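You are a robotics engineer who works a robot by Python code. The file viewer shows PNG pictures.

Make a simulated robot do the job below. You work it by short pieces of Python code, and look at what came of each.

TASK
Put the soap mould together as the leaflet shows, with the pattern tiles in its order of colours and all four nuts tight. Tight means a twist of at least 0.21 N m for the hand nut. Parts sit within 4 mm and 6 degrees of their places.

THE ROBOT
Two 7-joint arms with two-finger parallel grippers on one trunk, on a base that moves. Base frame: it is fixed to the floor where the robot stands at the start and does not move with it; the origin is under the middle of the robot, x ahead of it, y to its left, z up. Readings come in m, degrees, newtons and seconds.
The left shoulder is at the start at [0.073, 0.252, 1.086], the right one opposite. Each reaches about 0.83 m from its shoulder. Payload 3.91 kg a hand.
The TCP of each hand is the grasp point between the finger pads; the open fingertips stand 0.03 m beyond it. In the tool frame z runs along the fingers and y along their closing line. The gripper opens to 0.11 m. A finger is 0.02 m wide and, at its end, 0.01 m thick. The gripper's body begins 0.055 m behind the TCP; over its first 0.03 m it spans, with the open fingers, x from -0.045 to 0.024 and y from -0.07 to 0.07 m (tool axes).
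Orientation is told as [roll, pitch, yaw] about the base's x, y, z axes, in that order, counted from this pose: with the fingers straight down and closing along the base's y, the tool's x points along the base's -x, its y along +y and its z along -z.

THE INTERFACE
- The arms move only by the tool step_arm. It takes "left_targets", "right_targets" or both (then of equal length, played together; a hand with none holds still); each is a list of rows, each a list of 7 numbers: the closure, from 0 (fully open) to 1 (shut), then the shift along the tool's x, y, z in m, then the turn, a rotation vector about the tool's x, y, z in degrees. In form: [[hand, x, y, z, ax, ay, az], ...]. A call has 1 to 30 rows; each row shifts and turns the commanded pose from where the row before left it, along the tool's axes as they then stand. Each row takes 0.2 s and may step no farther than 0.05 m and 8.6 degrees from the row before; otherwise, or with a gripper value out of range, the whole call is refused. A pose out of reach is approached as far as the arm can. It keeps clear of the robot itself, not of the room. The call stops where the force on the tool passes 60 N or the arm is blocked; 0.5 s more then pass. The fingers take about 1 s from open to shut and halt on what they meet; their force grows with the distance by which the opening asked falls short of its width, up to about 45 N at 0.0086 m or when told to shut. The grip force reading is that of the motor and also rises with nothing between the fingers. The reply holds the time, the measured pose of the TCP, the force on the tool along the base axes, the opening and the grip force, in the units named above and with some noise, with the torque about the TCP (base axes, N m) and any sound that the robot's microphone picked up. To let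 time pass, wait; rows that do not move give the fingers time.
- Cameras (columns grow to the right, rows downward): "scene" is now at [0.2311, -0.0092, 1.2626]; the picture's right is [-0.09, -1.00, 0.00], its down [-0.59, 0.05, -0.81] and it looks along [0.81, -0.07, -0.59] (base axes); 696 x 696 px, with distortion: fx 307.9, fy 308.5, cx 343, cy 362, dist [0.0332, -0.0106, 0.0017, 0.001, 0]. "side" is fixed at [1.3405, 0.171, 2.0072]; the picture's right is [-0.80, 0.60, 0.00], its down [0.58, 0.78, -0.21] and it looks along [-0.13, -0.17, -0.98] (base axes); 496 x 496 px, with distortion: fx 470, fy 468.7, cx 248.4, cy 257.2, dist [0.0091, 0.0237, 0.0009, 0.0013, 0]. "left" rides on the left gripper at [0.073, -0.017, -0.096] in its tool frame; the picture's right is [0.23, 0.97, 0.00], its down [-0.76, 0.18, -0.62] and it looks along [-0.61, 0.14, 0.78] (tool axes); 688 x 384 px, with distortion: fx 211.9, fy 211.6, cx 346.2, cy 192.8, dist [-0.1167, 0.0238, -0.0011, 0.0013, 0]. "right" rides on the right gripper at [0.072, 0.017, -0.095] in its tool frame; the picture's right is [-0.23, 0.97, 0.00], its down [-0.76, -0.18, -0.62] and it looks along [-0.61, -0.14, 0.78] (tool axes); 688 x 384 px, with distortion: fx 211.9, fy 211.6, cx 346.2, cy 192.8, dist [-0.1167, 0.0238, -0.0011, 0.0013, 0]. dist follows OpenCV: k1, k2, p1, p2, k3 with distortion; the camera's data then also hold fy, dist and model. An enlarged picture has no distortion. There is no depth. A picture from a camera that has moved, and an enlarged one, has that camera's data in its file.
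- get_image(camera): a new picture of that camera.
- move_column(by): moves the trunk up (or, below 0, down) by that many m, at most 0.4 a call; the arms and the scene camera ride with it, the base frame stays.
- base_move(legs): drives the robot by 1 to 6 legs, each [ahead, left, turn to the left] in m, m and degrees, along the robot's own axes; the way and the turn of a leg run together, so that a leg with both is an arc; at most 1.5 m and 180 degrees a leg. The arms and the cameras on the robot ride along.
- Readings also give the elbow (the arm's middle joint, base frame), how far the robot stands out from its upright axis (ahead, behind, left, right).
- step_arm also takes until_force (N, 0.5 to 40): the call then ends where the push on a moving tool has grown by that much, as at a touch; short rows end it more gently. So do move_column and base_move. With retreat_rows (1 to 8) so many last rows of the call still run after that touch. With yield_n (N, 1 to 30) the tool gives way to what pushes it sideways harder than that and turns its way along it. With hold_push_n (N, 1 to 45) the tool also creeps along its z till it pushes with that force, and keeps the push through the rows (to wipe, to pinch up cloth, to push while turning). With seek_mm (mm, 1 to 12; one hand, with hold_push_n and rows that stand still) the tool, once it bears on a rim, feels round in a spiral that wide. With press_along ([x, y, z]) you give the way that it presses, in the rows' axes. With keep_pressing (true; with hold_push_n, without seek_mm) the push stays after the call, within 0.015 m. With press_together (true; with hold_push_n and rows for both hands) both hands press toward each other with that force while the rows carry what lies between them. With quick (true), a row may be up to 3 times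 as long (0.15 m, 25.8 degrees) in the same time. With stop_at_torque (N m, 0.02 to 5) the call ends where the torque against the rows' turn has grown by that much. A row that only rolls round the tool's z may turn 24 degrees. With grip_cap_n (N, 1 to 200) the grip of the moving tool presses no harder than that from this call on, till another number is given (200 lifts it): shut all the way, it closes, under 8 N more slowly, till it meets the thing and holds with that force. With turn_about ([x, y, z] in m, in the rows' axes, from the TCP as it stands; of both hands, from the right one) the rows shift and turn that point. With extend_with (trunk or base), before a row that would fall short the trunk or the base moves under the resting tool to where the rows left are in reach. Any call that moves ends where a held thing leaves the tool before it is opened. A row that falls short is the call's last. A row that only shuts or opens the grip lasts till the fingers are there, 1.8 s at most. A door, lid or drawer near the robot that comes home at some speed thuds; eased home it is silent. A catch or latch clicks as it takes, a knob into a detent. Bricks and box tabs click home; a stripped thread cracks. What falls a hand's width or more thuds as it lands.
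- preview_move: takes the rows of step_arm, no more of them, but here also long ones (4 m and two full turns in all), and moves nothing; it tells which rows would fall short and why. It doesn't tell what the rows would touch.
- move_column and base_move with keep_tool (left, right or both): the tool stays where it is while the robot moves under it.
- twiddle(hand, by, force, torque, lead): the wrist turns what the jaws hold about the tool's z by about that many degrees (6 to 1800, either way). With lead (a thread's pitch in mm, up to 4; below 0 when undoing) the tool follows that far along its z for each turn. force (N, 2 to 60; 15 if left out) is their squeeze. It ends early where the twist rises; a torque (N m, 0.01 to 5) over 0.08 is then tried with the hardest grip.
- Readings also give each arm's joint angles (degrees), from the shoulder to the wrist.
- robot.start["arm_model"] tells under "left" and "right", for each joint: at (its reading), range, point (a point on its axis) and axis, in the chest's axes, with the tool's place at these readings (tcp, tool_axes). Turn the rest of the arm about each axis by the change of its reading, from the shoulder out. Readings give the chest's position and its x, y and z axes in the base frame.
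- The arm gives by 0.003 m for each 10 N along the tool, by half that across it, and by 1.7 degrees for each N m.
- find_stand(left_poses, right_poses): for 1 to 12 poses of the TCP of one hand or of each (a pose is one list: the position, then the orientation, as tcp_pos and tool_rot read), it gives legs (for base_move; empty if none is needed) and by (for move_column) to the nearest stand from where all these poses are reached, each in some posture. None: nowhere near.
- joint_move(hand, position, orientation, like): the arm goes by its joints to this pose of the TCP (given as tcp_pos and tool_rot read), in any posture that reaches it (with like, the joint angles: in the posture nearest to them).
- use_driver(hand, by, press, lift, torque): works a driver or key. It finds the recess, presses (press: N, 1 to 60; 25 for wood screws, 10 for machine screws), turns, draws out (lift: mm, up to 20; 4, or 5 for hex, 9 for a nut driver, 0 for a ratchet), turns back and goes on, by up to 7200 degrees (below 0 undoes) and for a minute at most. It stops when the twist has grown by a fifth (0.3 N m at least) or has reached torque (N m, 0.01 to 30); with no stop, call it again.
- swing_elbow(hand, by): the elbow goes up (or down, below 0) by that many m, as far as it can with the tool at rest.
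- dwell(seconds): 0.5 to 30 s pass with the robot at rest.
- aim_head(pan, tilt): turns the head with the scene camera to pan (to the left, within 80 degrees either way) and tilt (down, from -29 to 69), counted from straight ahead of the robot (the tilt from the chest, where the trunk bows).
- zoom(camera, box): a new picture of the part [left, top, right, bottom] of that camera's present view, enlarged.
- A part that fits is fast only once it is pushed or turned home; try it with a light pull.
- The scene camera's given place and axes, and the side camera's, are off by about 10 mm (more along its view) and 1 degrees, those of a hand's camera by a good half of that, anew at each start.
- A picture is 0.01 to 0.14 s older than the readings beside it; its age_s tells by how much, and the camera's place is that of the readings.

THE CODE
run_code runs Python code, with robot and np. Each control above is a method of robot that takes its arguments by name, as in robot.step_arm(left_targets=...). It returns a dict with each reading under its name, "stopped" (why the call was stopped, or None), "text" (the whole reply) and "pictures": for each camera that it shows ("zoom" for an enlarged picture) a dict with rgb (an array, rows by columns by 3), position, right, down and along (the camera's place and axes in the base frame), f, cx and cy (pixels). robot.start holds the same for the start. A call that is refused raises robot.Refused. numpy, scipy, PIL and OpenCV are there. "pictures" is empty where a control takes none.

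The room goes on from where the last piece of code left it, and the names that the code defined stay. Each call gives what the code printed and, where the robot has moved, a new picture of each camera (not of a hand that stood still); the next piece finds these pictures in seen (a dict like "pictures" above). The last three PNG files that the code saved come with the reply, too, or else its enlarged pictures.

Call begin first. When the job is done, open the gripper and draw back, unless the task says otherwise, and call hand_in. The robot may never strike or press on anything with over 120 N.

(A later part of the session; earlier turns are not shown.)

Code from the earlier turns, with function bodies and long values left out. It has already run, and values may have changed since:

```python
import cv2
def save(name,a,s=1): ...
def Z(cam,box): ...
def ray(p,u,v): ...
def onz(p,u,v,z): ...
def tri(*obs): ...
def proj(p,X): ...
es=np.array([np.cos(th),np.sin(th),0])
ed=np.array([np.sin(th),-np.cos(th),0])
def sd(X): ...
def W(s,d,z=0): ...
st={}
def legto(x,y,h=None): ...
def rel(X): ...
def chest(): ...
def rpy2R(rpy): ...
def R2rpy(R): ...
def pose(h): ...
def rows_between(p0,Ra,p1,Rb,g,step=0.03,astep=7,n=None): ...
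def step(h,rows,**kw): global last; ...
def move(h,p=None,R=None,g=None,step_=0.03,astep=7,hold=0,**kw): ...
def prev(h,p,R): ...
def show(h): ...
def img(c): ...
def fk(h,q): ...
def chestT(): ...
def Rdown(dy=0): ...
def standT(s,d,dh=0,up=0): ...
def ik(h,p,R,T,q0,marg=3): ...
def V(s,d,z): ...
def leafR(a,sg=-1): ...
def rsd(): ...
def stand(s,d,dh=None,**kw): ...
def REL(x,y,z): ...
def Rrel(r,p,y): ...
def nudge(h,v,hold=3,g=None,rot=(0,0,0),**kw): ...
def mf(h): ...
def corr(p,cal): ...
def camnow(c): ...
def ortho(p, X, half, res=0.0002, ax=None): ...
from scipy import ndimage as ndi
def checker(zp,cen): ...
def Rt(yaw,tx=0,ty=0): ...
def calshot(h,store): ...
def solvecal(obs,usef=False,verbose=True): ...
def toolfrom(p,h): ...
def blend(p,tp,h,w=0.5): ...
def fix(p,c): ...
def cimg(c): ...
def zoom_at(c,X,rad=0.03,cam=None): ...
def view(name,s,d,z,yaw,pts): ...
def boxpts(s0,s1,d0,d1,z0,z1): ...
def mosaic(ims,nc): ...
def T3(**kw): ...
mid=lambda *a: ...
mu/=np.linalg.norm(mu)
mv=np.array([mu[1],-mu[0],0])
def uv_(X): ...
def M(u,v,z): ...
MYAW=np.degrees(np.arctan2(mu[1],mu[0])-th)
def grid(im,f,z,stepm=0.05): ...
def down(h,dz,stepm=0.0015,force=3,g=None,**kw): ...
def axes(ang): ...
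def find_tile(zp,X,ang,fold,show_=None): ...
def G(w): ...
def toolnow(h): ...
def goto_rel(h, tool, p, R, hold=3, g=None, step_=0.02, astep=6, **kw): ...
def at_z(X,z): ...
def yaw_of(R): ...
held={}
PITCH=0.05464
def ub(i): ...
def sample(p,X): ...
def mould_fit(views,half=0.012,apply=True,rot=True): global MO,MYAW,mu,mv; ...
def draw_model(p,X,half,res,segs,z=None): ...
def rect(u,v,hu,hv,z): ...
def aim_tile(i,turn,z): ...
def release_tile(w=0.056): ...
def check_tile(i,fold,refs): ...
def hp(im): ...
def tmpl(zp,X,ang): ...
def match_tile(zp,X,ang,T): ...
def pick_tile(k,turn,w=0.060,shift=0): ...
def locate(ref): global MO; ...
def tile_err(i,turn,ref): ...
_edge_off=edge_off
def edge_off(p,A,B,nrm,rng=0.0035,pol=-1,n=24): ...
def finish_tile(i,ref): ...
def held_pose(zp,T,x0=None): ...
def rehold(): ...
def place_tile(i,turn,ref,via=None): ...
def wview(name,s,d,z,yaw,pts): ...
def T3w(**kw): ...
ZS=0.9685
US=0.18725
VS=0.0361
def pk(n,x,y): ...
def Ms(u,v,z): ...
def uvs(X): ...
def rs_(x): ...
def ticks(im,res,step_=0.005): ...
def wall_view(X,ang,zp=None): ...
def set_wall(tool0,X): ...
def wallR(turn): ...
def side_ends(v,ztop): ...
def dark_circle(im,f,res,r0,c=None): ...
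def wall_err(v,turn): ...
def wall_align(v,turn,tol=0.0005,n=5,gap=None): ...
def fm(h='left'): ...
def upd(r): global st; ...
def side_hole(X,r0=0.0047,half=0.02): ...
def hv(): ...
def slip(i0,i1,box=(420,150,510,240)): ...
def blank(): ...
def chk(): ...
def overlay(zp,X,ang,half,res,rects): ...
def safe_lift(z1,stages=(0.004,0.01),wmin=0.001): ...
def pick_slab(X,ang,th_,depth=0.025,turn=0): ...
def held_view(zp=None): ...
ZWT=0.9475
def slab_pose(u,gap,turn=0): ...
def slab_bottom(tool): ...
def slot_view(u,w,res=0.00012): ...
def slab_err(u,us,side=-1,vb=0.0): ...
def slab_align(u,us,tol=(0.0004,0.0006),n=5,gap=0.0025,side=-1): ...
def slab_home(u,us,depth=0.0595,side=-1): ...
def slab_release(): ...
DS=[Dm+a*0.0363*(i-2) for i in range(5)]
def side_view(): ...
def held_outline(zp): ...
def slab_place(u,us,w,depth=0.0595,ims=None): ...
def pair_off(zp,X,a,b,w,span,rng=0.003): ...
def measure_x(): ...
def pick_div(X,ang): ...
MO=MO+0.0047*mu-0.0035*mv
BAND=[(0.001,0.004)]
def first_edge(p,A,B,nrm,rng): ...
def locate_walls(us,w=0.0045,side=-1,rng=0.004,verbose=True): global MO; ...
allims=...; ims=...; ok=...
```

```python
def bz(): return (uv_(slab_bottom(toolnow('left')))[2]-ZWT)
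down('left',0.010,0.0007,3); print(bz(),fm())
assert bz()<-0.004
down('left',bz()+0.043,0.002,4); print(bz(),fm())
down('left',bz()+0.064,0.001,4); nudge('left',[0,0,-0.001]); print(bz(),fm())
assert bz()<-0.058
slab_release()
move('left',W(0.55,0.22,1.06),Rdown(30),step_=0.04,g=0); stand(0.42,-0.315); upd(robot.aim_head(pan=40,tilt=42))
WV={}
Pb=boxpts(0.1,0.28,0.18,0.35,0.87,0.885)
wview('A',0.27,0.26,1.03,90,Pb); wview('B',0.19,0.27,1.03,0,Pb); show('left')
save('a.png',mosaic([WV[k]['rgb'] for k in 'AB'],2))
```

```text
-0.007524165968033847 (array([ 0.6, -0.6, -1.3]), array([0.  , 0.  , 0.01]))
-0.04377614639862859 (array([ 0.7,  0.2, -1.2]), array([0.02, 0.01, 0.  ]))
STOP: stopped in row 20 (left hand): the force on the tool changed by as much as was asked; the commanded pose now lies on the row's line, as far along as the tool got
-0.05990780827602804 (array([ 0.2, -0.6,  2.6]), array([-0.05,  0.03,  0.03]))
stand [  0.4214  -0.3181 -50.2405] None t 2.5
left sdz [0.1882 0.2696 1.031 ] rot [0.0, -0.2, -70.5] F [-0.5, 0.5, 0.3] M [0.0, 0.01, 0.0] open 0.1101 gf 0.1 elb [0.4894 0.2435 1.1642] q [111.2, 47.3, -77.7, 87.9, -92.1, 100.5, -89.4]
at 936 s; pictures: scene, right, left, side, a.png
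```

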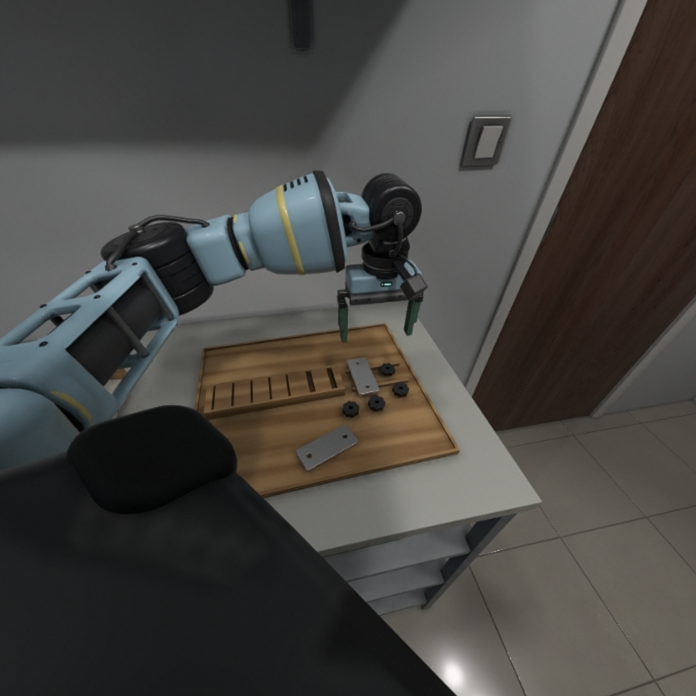

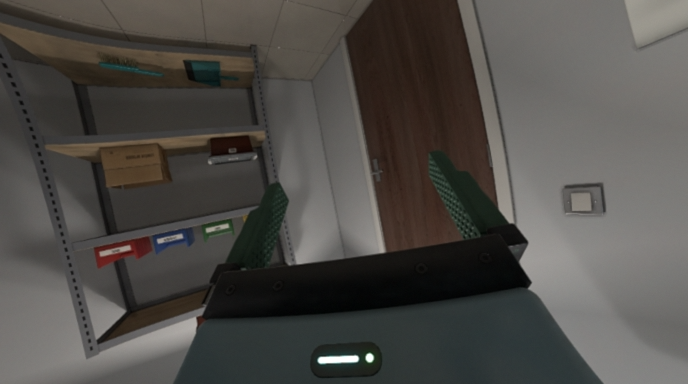

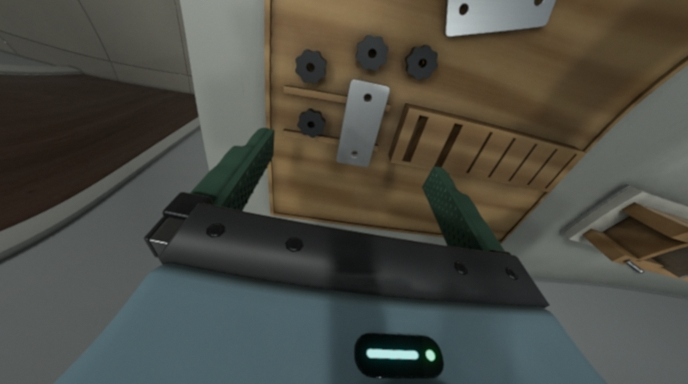

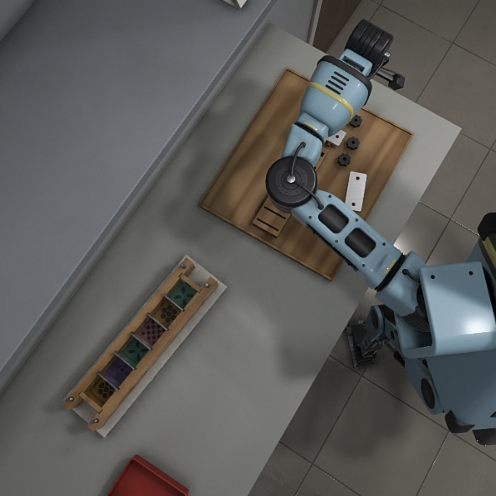

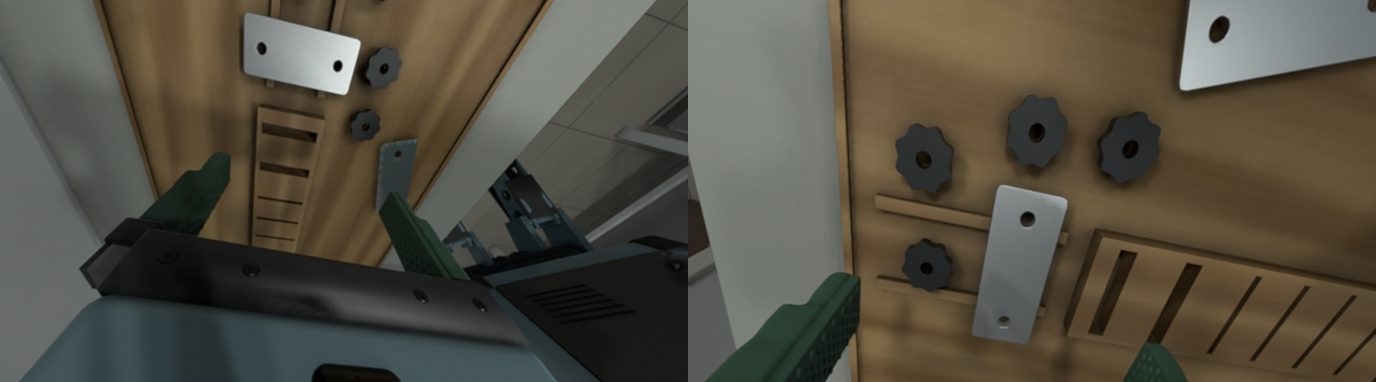

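```python
off={'A':(0,0),'B':(688,0)}
for n,a_,b_ in [('p1 back',(262,48.5),(1003.5,322)),('p1 front',(338,66),(1027.5,219)),('p2 right',(398,153.5),(1219,29.5)),('nut2',(383,69),(1037,132)),('nut1',(365,127),(1130,149))]:
    X,e=T3w(A=a_,B=b_); print(n,sd(X),e)
sc=cimg('scene'); z1=zoom_at('scene',W(0.27,0.16,0.872),0.07,cam=sc); z2=zoom_at('scene',W(0.18,0.27,0.872),0.07,cam=sc)
save('a.png',mosaic([z1['rgb'][120:576],z2['rgb'][120:576]],2))
```

```text
p1 back [0.2071 0.3221 0.8876] [0.26 0.26]
p1 front [0.2027 0.2512 0.8856] [0.1 0.1]
p2 right [0.2673 0.1481 0.8779] [0.01 0.01]
nut2 [0.1945 0.2081 0.8828] [0.05 0.05]
nut1 [0.2471 0.2029 0.8839] [0.29 0.29]
at 936 s; pictures: a.png
```

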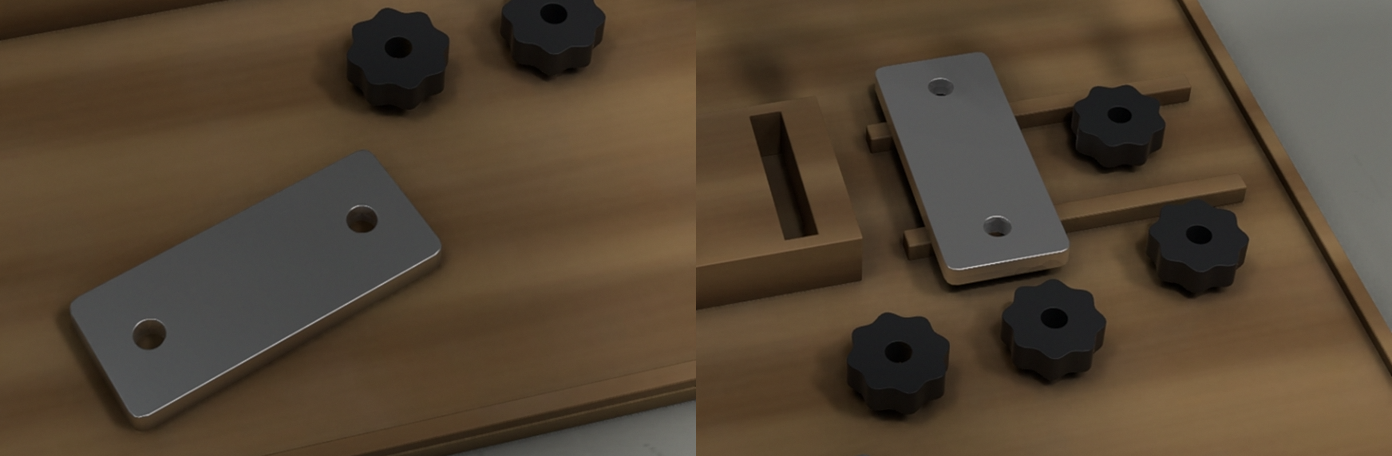

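```python
def circle_find(zp,X,r0,search=0.004,res=0.0001,arc=None,ret_im=False):
    half=r0*1.5+search; im,f=ortho(zp,X,half,res); g=np.log(cv2.GaussianBlur(im.astype(np.float32).sum(2),(0,0),1.5)+10)
    gx,gy=cv2.Sobel(g,cv2.CV_32F,1,0)/8,cv2.Sobel(g,cv2.CV_32F,0,1)/8; n=g.shape[0]; c0_=(n-1)/2; rp=r0/res
    an=np.linspace(0,2*np.pi,48,endpoint=False) if arc is None else np.linspace(*arc,36); ca,sa=np.cos(an),np.sin(an)
    def score(cx,cy,r):
        xs,ys=cx[...,None]+r*ca,cy[...,None]+r*sa; v=np.abs(ndi.map_coordinates(gx,[ys,xs],order=1)*ca+ndi.map_coordinates(gy,[ys,xs],order=1)*sa); return np.sqrt(v).mean(-1)
    s=np.arange(-search/res,search/res+.1,1.5); CX,CY=np.meshgrid(c0_+s,c0_+s); best=(-1,)
    for r in (rp*0.96,rp,rp*1.04):
        S_=score(CX,CY,r); k=np.unravel_index(np.argmax(S_),S_.shape)
        if S_[k]>best[0]: best=(S_[k],CX[k],CY[k],r)
    s=np.arange(-2,2.1,0.5); CX,CY=np.meshgrid(best[1]+s,best[2]+s)
    for r in best[3]+np.arange(-2,2.1,0.5):
        S_=score(CX,CY,r); k=np.unravel_index(np.argmax(S_),S_.shape)
        if S_[k]>best[0]: best=(S_[k],CX[k],CY[k],r)
    im=np.ascontiguousarray(im)
    for t in np.linspace(0,2*np.pi,12,endpoint=False): cv2.circle(im,(int((best[1]+best[3]*np.cos(t))*16),int((best[2]+best[3]*np.sin(t))*16)),20,(0,255,255),-1,cv2.LINE_AA,4)
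    return f(best[1],best[2]),best[3]*res,float(best[0]),im
def plate_fit(C,ang,ims=None,search=0.004):
    a,b=axes(ang); Hs=[]
    for sg in(-1,1):
        X=C+b*sg*VS; zp=zoom_at('left',X,0.02); Xh,r,s,im=circle_find(zp,X,0.0047,search); Hs.append(Xh)
        if ims is not None: ims.append(im)
    o=zp['position']; k=2*VS/np.linalg.norm(Hs[1]-Hs[0]); Hz=[o+(H_-o)*k for H_ in Hs]; d_=Hs[1]-Hs[0]
    ang2=np.degrees(np.arctan2(d_@es,d_@ed)); print('plate',sd((Hs[0]+Hs[1])/2),'ang',round(ang2,2),'z by scale',round(Hz[0][2],4),'r',round(r*1000,2),round(s,2))
    return (Hs[0]+Hs[1])/2,ang2,zp['tool']
C=W(0.205,0.2867,0.884); ang=3.5
move('left',at_z(C,1.0),Rdown(ang),g=G(0.08)); move('left',at_z(C,0.945),Rdown(ang),hold=3)
ims=[]; C,ang,tool=plate_fit(C,ang,ims); zp=zoom_at('left',C,0.06); ims.append(overlay(zp,C,ang,(0.05,0.06),0.0003,[(0,0,0.022,0.0525)])); save('a.png',mosaic(ims,3))
```

```text
plate [0.2053 0.2867 0.884 ] ang 3.82 z by scale 0.8838 r 4.51 0.28
at 938 s; pictures: scene, left, side, a.png
```

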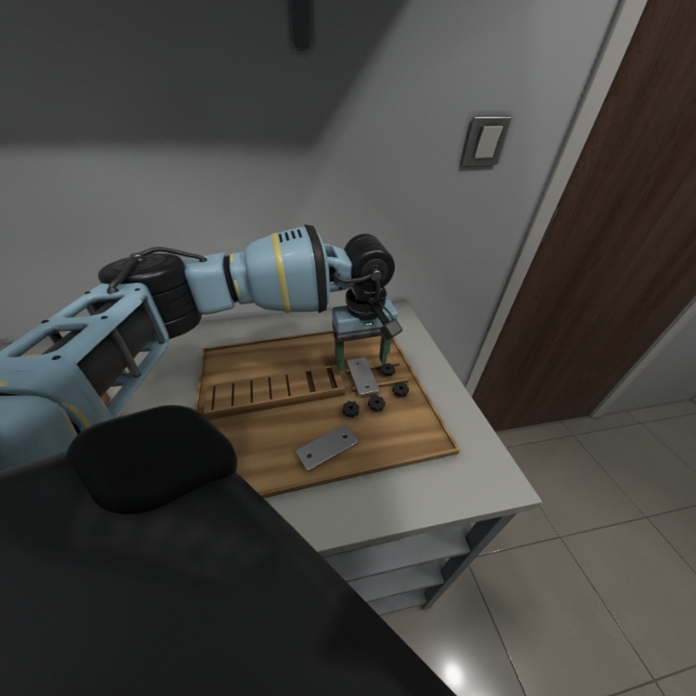

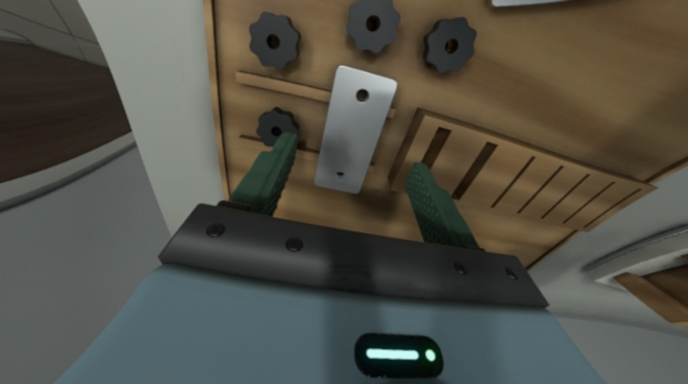

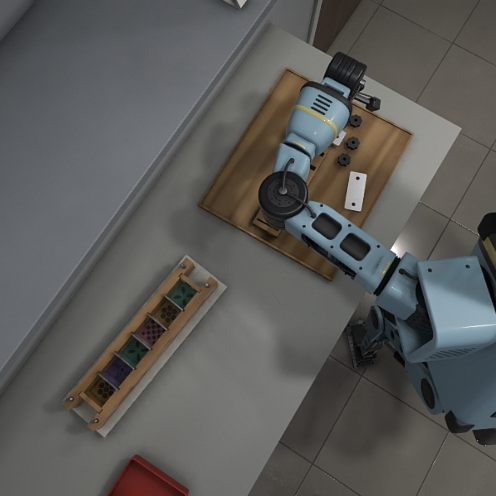

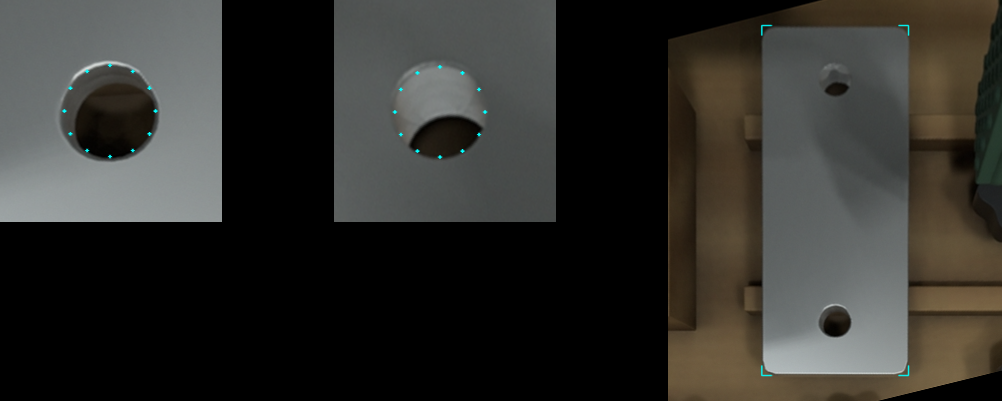

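```python
def held_holes(ims=None,search=0.003):
    pp,R=pose('left'); out=[]
    for sg in(1,-1):
        Xl=np.array([held['x']+sg*VS,held['y'],-held['top']]); zp=zoom_at('left',pp+R@Xl,0.02); p2,R2=zp['tool']
        Xh,r,s,im=circle_find(zp,p2+R2@Xl,0.0046,search); out.append(R2.T@(Xh-p2))
        if ims is not None: ims.append(im)
    out=np.array(out); print('holes in hand',(out*1000).round(2).tolist(),'span',round(np.linalg.norm(out[0]-out[1])*1000,2)); return out
def pick_plate(C,ang,turn,zg,touch=False):
    h='left'; R=Rdown(ang+turn); Cg=C-R[:,1]*0.0006
    goto_rel(h,toolnow(h),at_z(Cg,zg+0.016),R,g=G(0.051))
    goto_rel(h,toolnow(h),at_z(Cg,zg+0.003),R,step_=0.003,hold=2,until_force=3); assert not st['stopped']
    if touch:
        down(h,0.007,0.0005,2.5); print('floor at',toolnow(h)[0][2],mf(h)); nudge(h,[0,0,0.0007]); print(mf(h))
    else:
        for i in range(2):
            dz=zg-toolnow(h)[0][2]
            if abs(dz)>0.0006: nudge(h,[0,0,dz])
    step(h,[[1,0,0,0,0,0,0]]*3,grip_cap_n=200); step(h,[[1,0,0,0,0,0,0]]*3); print('grip',st['left_opening'],st['left_grasp_force'],mf(h))
    pp,RR=toolnow(h); up=RR.T@np.array([0,0,1.])
    held.clear(); held.update(top=C[2]-pp[2],tilt=np.degrees(np.arctan2(up[0],-up[2])),x=float((C-pp)@RR[:,0]),y=0.0006,h=0.008,th=0.044); print(held)
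    ims=[]; H0=held_holes(ims); return ims,H0
ims,H0=pick_plate(C,ang,0,0.9068); safe_lift(0.93,wmin=0.04); H1=held_holes(ims); save('a.png',mosaic(ims,4))
```

```text
grip 0.0431 44.9 [ 0.01  0.04 -0.12]
{'top': np.float64(-0.02270568797811756), 'tilt': np.float64(0.3085043319021088), 'x': 0.00020066321210171473, 'y': 0.0006, 'h': 0.008, 'th': 0.044}
holes in hand [[36.56, 0.42, 22.71], [-36.04, 0.44, 22.71]] span 72.6
 lift 0.9093 [ 0.18  0.26 -0.91] 0.0431
 lift 0.9201 [ 0.27  0.03 -1.01] 0.0431
holes in hand [[36.56, 0.47, 22.71], [-36.03, 0.34, 22.71]] span 72.59
at 946 s; pictures: scene, left, side, a.png
```

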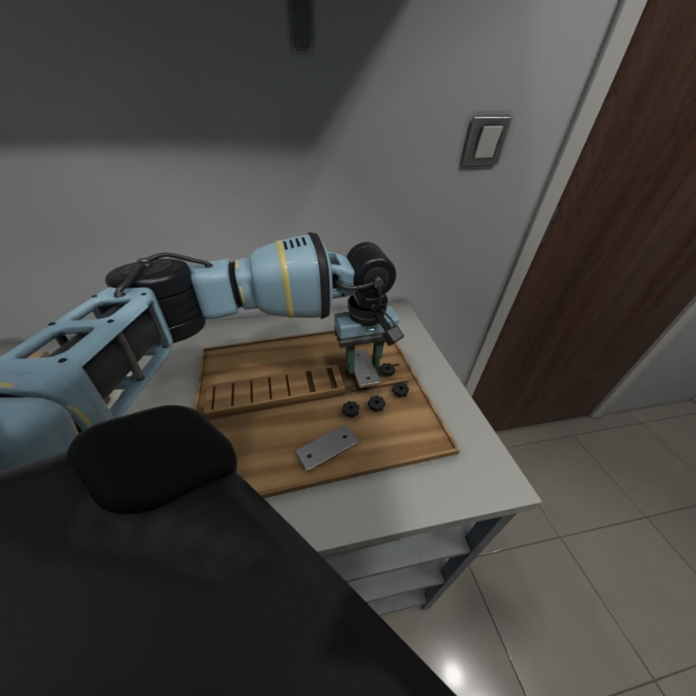

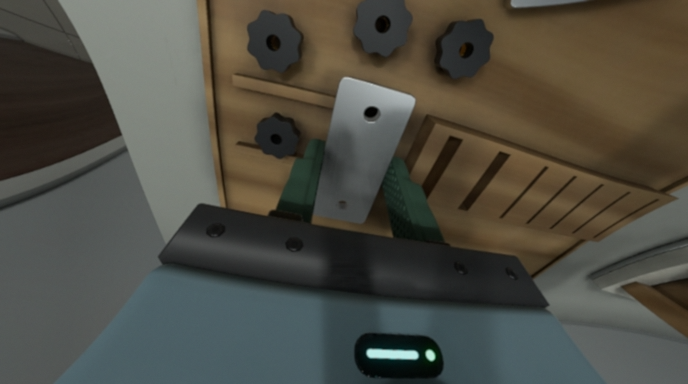

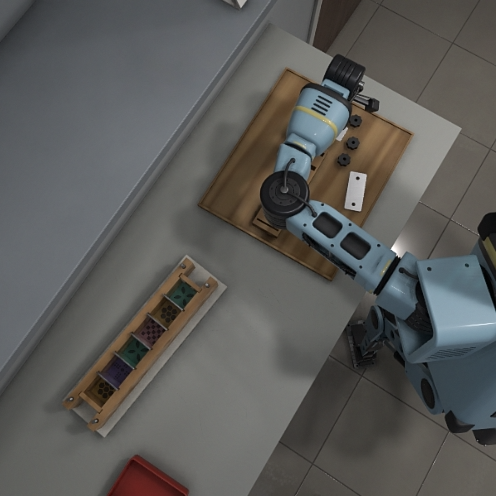

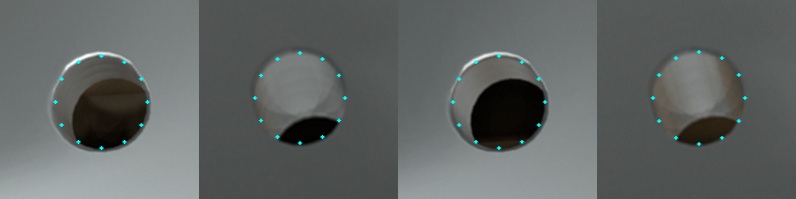

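```python
held['x']=0.00025; held['y']=0.0004
move('left',at_z(pose('left')[0],1.03),step_=0.008); H1=held_holes()
move('left',W(0.4,0.28,1.03),Rdown(0),step_=0.02); stand(0.55,-0.315); upd(robot.aim_head(pan=50,tilt=42))
def plate_pose(u,zb,dv=0):
    R=wallR(0); return M(u,dv,zb+held['h']-held['top'])-R@np.array([held['x'],held['y'],0]),R
def stud_top(sg,sv,ims=None,search=0.005):
    X=M(sg*US,sv*VS,ZS); zp=zoom_at('left',X,0.02); Xh,r,s,im=circle_find(zp,X,0.0031,search,res=0.00008)
    if ims is not None: ims.append(im)
    print('stud',sg,sv,((uv_(Xh)-uv_(X))*1000).round(2),round(r*1000,2),round(s,2)); return Xh,zp
p,R=plate_pose(-US,ZS+0.012,0.035); move('left',at_z(p,1.03),R,step_=0.02); move('left',p,R,step_=0.008,hold=3); show('left')
ims=[]; Xs,zp=stud_top(-1,-1,ims); H1=held_holes(); save('a.png',mosaic(ims+[zp['rgb']],2))
```

```text
holes in hand [[36.8, 0.48, 22.71], [-36.0, 0.44, 22.7]] span 72.8
stand [  0.5481  -0.3165 -50.0405] None t 1.7
left sdz [0.7137 0.3691 1.0104] rot [-0.1, 0.5, -74.9] F [-0.2, -0.1, -0.4] M [0.01, -0.03, -0.03] open 0.0431 gf 44.3 elb [0.9154 0.1377 1.1866] q [102.2, 104.0, -75.9, 99.6, -86.4, 92.6, -138.0]
stud -1 -1 [ 1.37 -1.58  0.  ] 3.06 0.46
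holes in hand [[36.8, 0.41, 22.71], [-36.05, 0.47, 22.7]] span 72.85
at 958 s; pictures: scene, right, left, side, a.png
```

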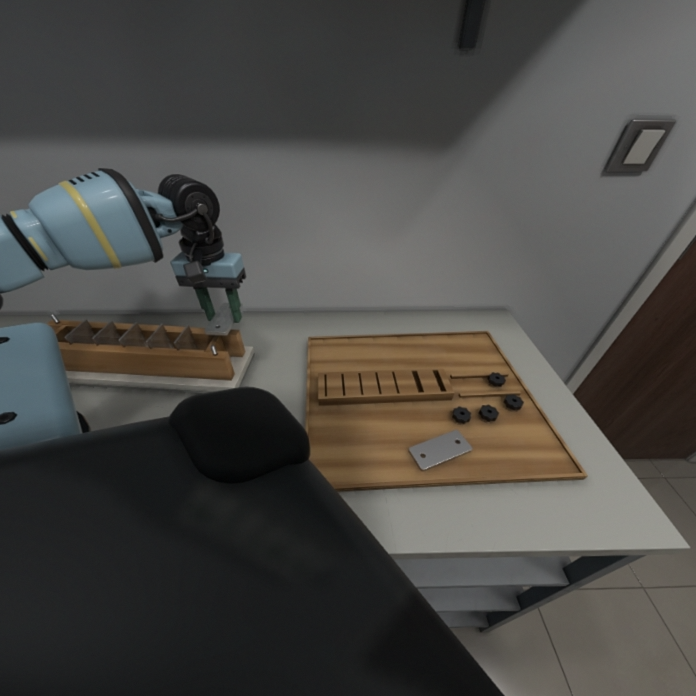

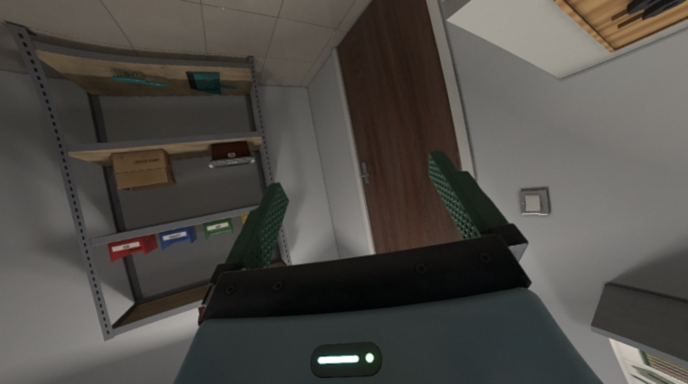

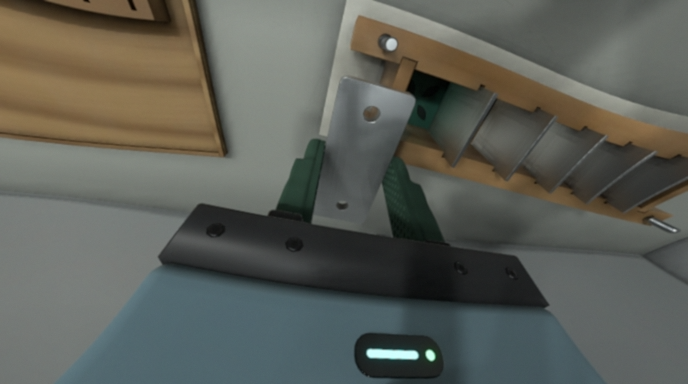

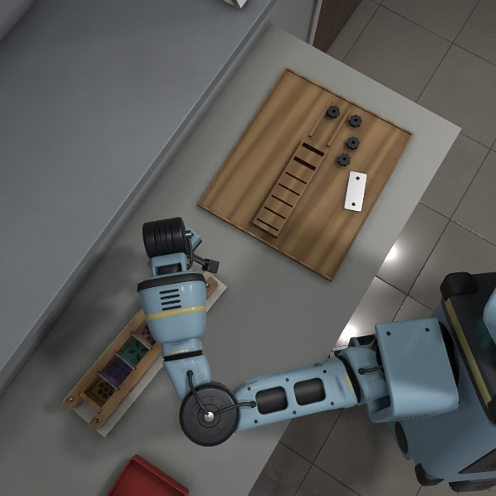

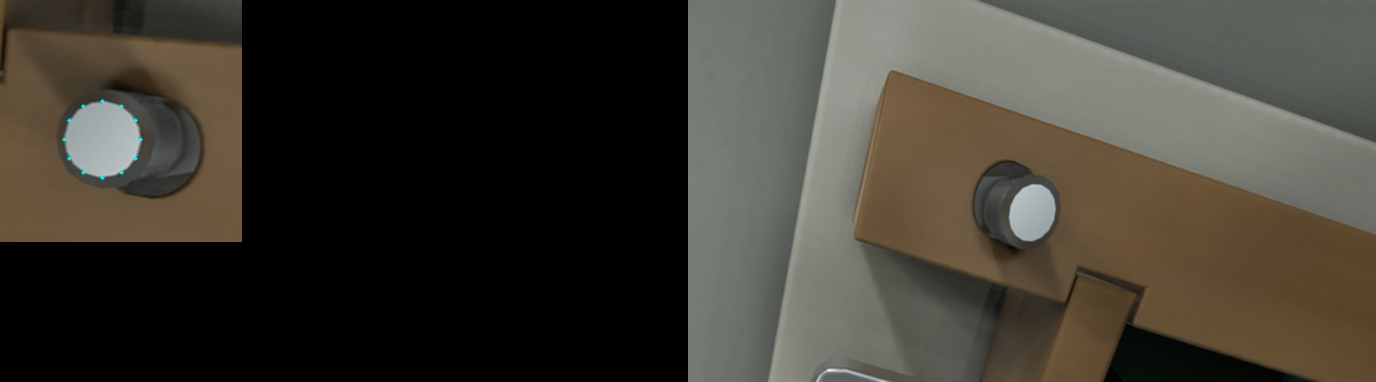

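```python
def ref_setup(sg,Xs):
    global MO
    MO=MO+(Xs-M(sg*US,-VS,ZS))*[1,1,0]; M0=MO.copy(); BAND[0]=(0.0041,0.0048)
    locate_walls(sg*2*PITCH,rng=0.0025); REF[0]=MO-M0; MO=M0; print('wall vs stud',np.array([REF[0]@mu,REF[0]@mv])*1000)
REF=[None]
def plate_err(sg):
    global MO
    MO=MO+REF[0]; zp=locate_walls(sg*2*PITCH,rng=0.0025); MO=MO-REF[0]; pp,R=zp['tool']
    B=uv_(pp+R@np.array([held['x'],held['y'],-held['top']+held['h']]))-[sg*US,0,ZS]; ea=(yaw_of(R)-MYAW+90)%180-90
    print('err',(B*1000).round(2),'yaw',round(ea,2)); return B,ea
held['x']=0.0004
ref_setup(-1,Xs)
goto_rel('left',zp['tool'],*plate_pose(-US,ZS+0.003))
for it in range(4):
    B,ea=plate_err(-1)
    if np.abs(B[:2]).max()<0.0005: break
    nudge('left',-0.85*(B[0]*mu+B[1]*mv))
pp,R=pose('left'); z1=zoom_at('left',pp+R@np.array([0.04,0,0.023]),0.02); save('a.png',z1['rgb'])
down('left',B[2]+0.010,0.0007,2.5); print(fm()); B,ea=plate_err(-1)
```

```text
w -0.7 [np.float64(-0.75), np.float64(-0.5)] 2.26 wall vs stud [-0.7   -0.625]
   w -0.15 [np.float64(0.65), np.float64(0.45)] 1.66 err [ 0.29 -0.57  3.35] yaw 0.09
   w -0.0 [np.float64(0.15), np.float64(0.0)] 1.7 err [ 0.36 -0.53  3.24] yaw 0.08
   w -0.1 [np.float64(0.0), np.float64(-0.15)] 1.72 err [-1.19  0.44  3.62] yaw 0.1
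   w 0.25 [np.float64(-0.7), np.float64(-0.9)] 1.68 err [ 0.3  -0.53  2.6 ] yaw 0.07
(array([-0.2,  0.5, -0.9]), array([0.04, 0.05, 0.01]))
   w 0.7 [np.float64(0.9), np.float64(0.7)] 1.63 err [ 0.3   0.28 -9.68] yaw 0.07
at 967 s; pictures: scene, left, side, a.png
```

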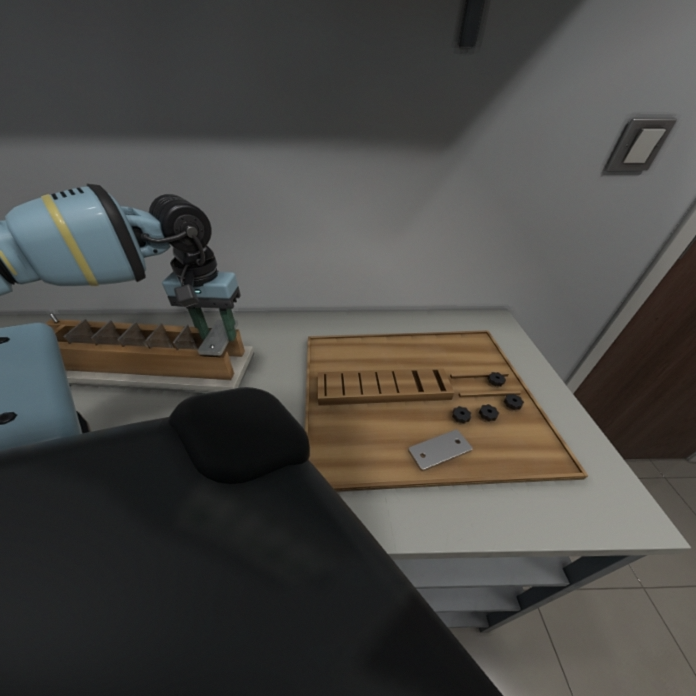

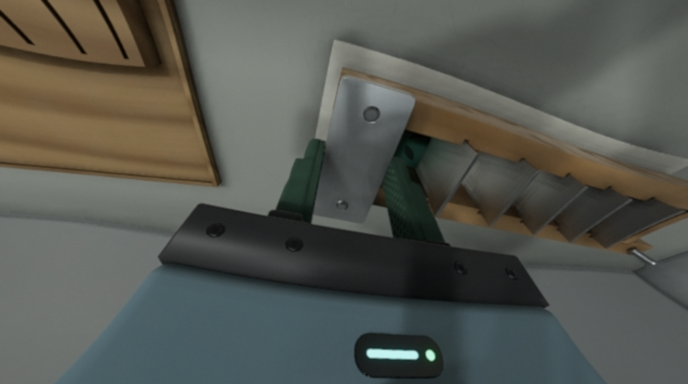

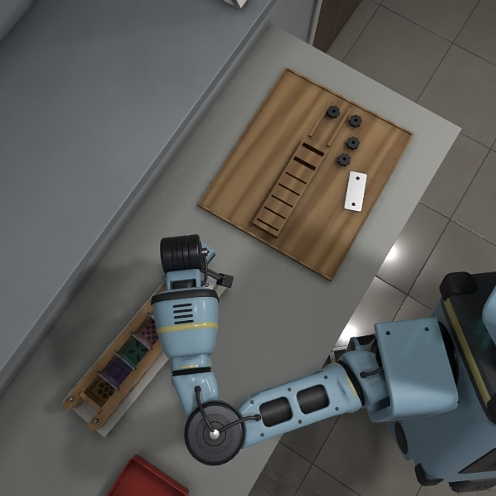

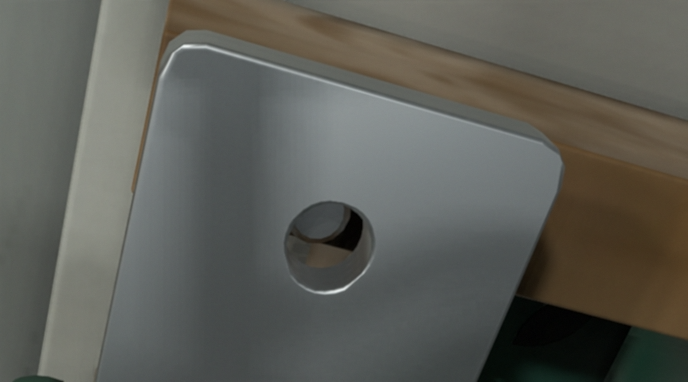

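```python
down('left',0.015,0.0007,3); print(fm()); B,ea=plate_err(-1)
nudge('left',[0,0,-0.0012]); print(fm()); B,ea=plate_err(-1)
sc=cimg('scene'); z2=zoom_at('scene',M(-US,0,0.95),0.05,cam=sc); pp,R=pose('left'); z1=zoom_at('left',pp+R@np.array([0.04,0,0.023]),0.02); save('a.png',mosaic([z1['rgb'],z2['rgb'][150:550]],2),0.8)
```

```text
STOP: stopped in row 12 (left hand): the force on the tool changed by as much as was asked; the commanded pose now lies on the row's line, as far along as the tool got
(array([ 0.2, -3.4, -1.1]), array([ 0.1 ,  0.01, -0.01]))
   w -0.9 [np.float64(0.05), np.float64(-0.15)] 1.59 err [ -0.44   0.58 -16.11] yaw 0.07
(array([ 0.1, -2.9, -0.1]), array([ 0.08, -0.01,  0.01]))
   w 1.1 [np.float64(0.1), np.float64(-0.15)] 1.68 err [ -0.27   0.48 -17.55] yaw -0.06
at 970 s; pictures: scene, left, side, a.png
```

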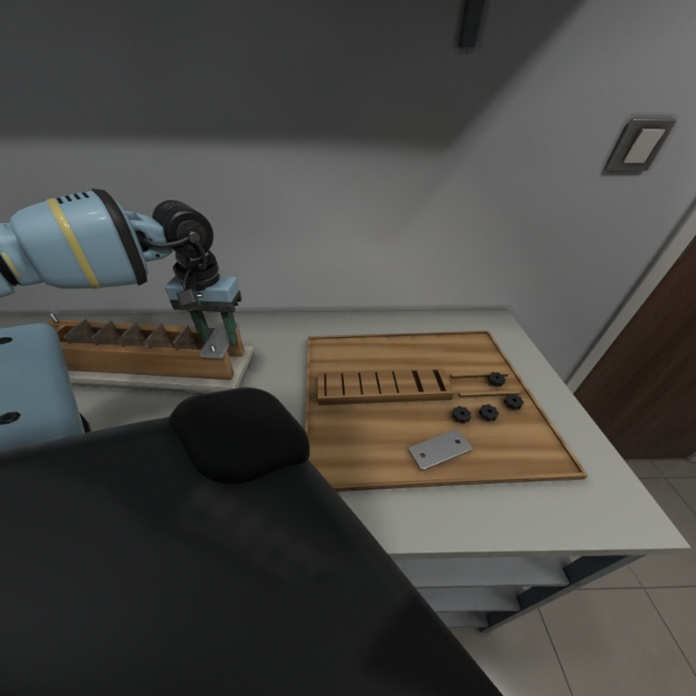

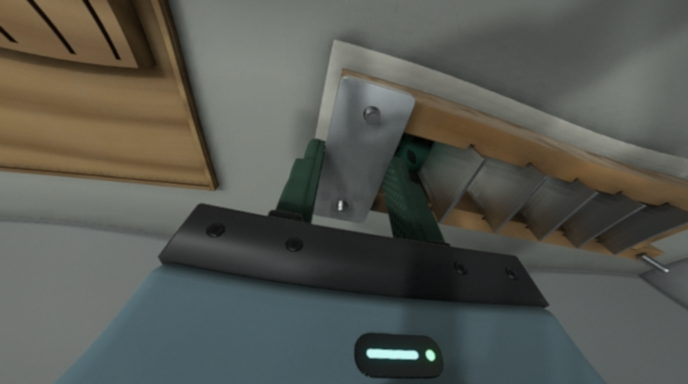

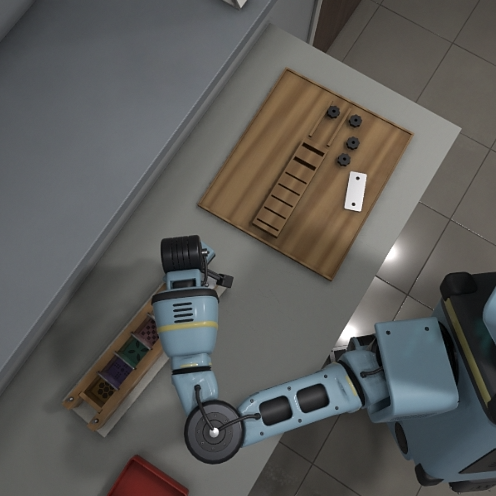

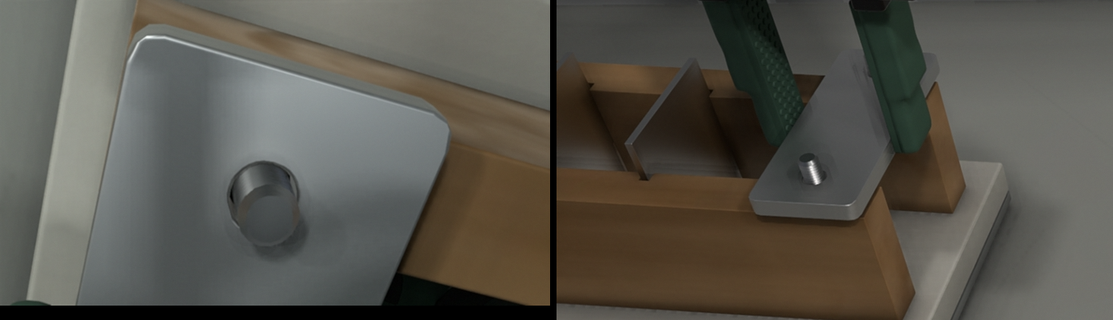

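```python
nudge('left',-0.0008*mv); print(fm())
for i in range(7):
    nudge('left',[0,0,-0.001]); F,Mo=fm(); print(F,Mo,end=''); B,ea=plate_err(-1)
    if F[2]>3: break
sc=cimg('scene'); z2=zoom_at('scene',M(-US,0,0.95),0.05,cam=sc); save('a.png',z2['rgb'][150:550],0.8)
```

```text
(array([ 0. , -0.5, -1. ]), array([ 0.  ,  0.02, -0.02]))
[-0.4 -0.3 -0.6] [ 0.03 -0.    0.  ]   w -0.4 [np.float64(0.3), np.float64(0.15)] 1.61 err [ -0.43   0.7  -18.77] yaw 0.17
[-0.4  0.6  0.7] [0.04 0.   0.02]   w -0.2 [np.float64(0.05), np.float64(-0.15)] 1.65 err [ -0.71  -0.42 -19.12] yaw 0.13
[-0.1  0.1  2.6] [0.06 0.06 0.  ]   w -0.05 [np.float64(0.0), np.float64(-0.15)] 1.63 err [ -0.69  -0.37 -19.12] yaw 0.13
[0.2 0.6 5. ] [ 0.21  0.08 -0.03]   w 0.05 [np.float64(0.2), np.float64(0.05)] 1.67 err [ -0.74  -0.46 -19.11] yaw 0.12
at 975 s; pictures: scene, side, a.png
```

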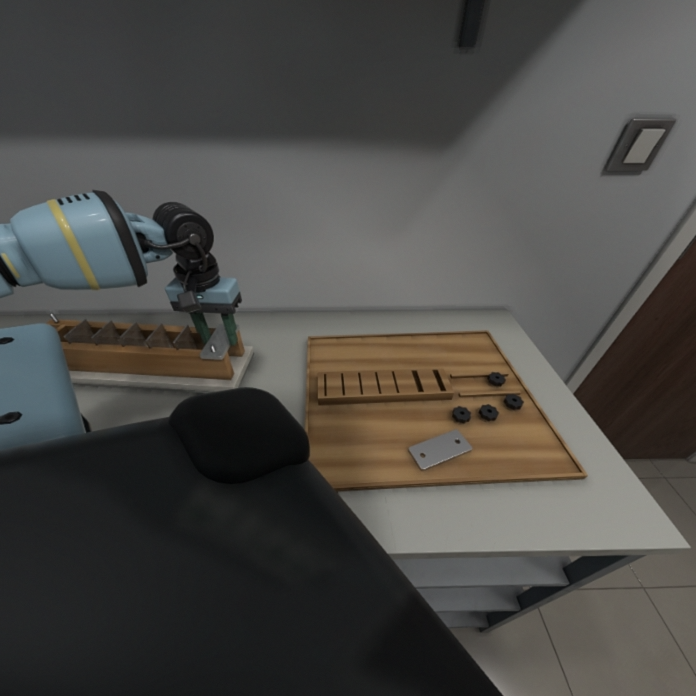

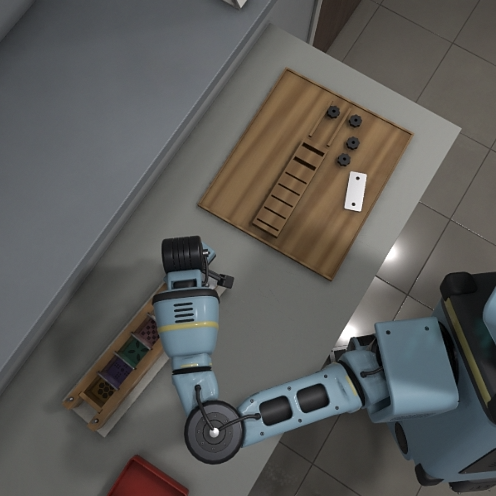

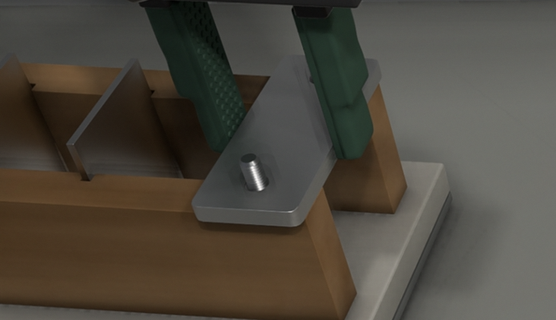

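```python
nudge('left',[0,0,0.0015]); step('left',[[G(0.05),0,0,0,0,0,0]]*3); move('left',pose('left')[0]+[0,0,0.02],step_=0.007); move('left',at_z(pose('left')[0],1.04))
move('left',W(0.5,0.2,1.04),Rdown(60),step_=0.04,g=G(0.08))
sc=cimg('scene'); z2=zoom_at('scene',M(-US,0,0.95),0.05,cam=sc)
C=W(0.3,0.134,0.876); ang=22+90
move('left',at_z(C,1.0),Rdown(ang),step_=0.04); move('left',at_z(C,0.94),Rdown(ang),hold=3)
ims=[]; C,ang2,tool=plate_fit(C,ang,ims,search=0.006); ang=ang2%360; zp=zoom_at('left',C,0.06); ims.append(overlay(zp,C,ang,(0.04,0.06),0.0003,[(0,0,0.022,0.052)])); save('a.png',mosaic(ims,3),0.8); save('b.png',z2['rgb'][150:550],0.8)
```

```text
plate [0.3013 0.1341 0.876 ] ang 112.64 z by scale 0.8766 r 4.7 0.44
at 984 s; pictures: scene, left, side, a.png, b.png
```

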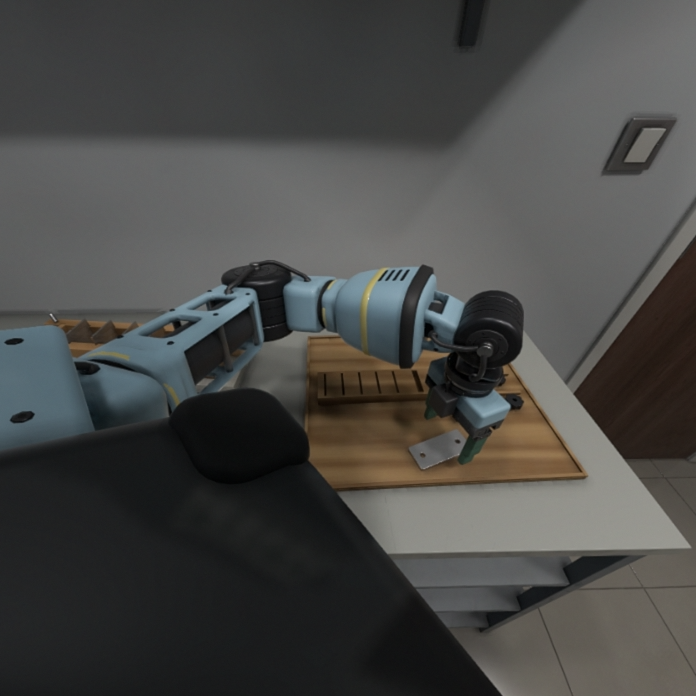

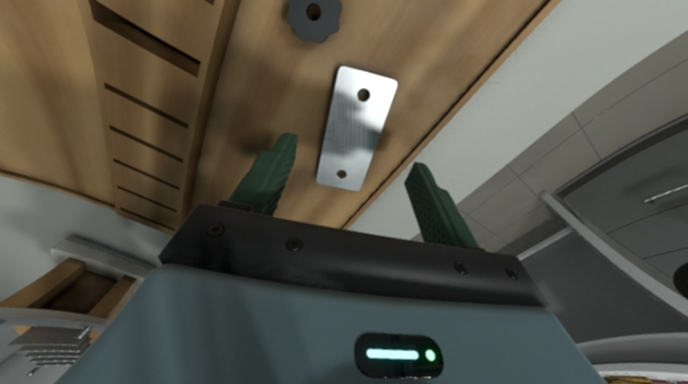

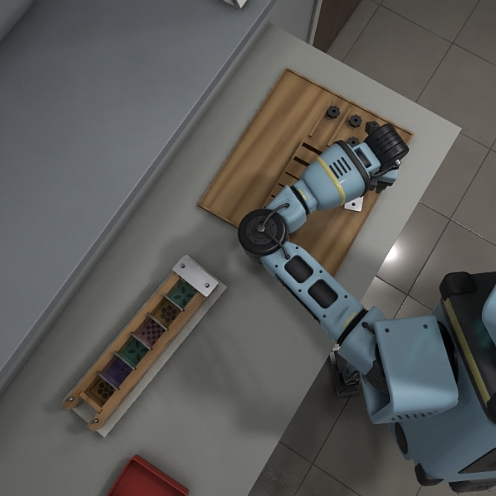

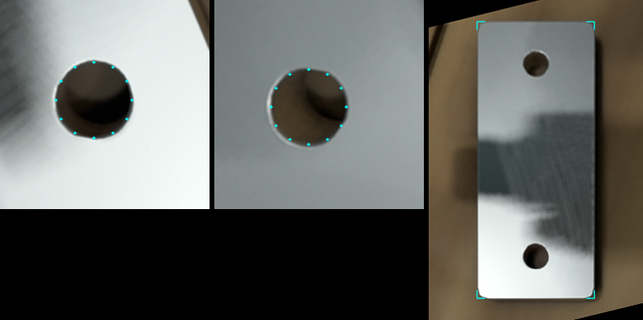

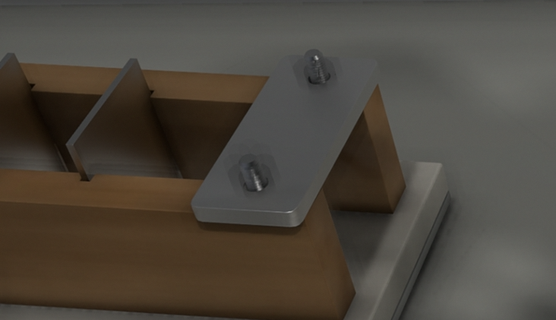

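```python
ims,H0=pick_plate(C,ang,0,0.8988,touch=True); safe_lift(0.925,wmin=0.04); H1=held_holes(ims); save('a.png',mosaic(ims,4))
assert np.abs(H1-H0).max()<0.0012
move('left',at_z(pose('left')[0],1.02),step_=0.008); H1=held_holes()
```

```text
STOP: stopped in row 10 (left hand): the force on the tool changed by as much as was asked; the commanded pose now lies on the row's line, as far along as the tool got
floor at 0.8975684710202202 [-1.2  0.3  0.5]
[-0.05  0.   -0.07]
grip 0.043 44.9 [0.27 0.29 0.  ]
{'top': np.float64(-0.022515988317531654), 'tilt': np.float64(0.0028330395248422446), 'x': 0.00018921236437106966, 'y': 0.0006, 'h': 0.008, 'th': 0.044}
holes in hand [[36.77, 0.37, 22.52], [-35.71, 0.52, 22.52]] span 72.48
 lift 0.9021 [ 0.32 -0.11 -1.03] 0.043
 lift 0.9115 [ 0.    0.24 -1.02] 0.043
holes in hand [[36.64, 0.53, 22.52], [-35.62, 0.56, 22.52]] span 72.27
holes in hand [[36.75, 0.41, 22.52], [-35.56, 0.53, 22.52]] span 72.3
at 998 s; pictures: scene, left, side, a.png
```

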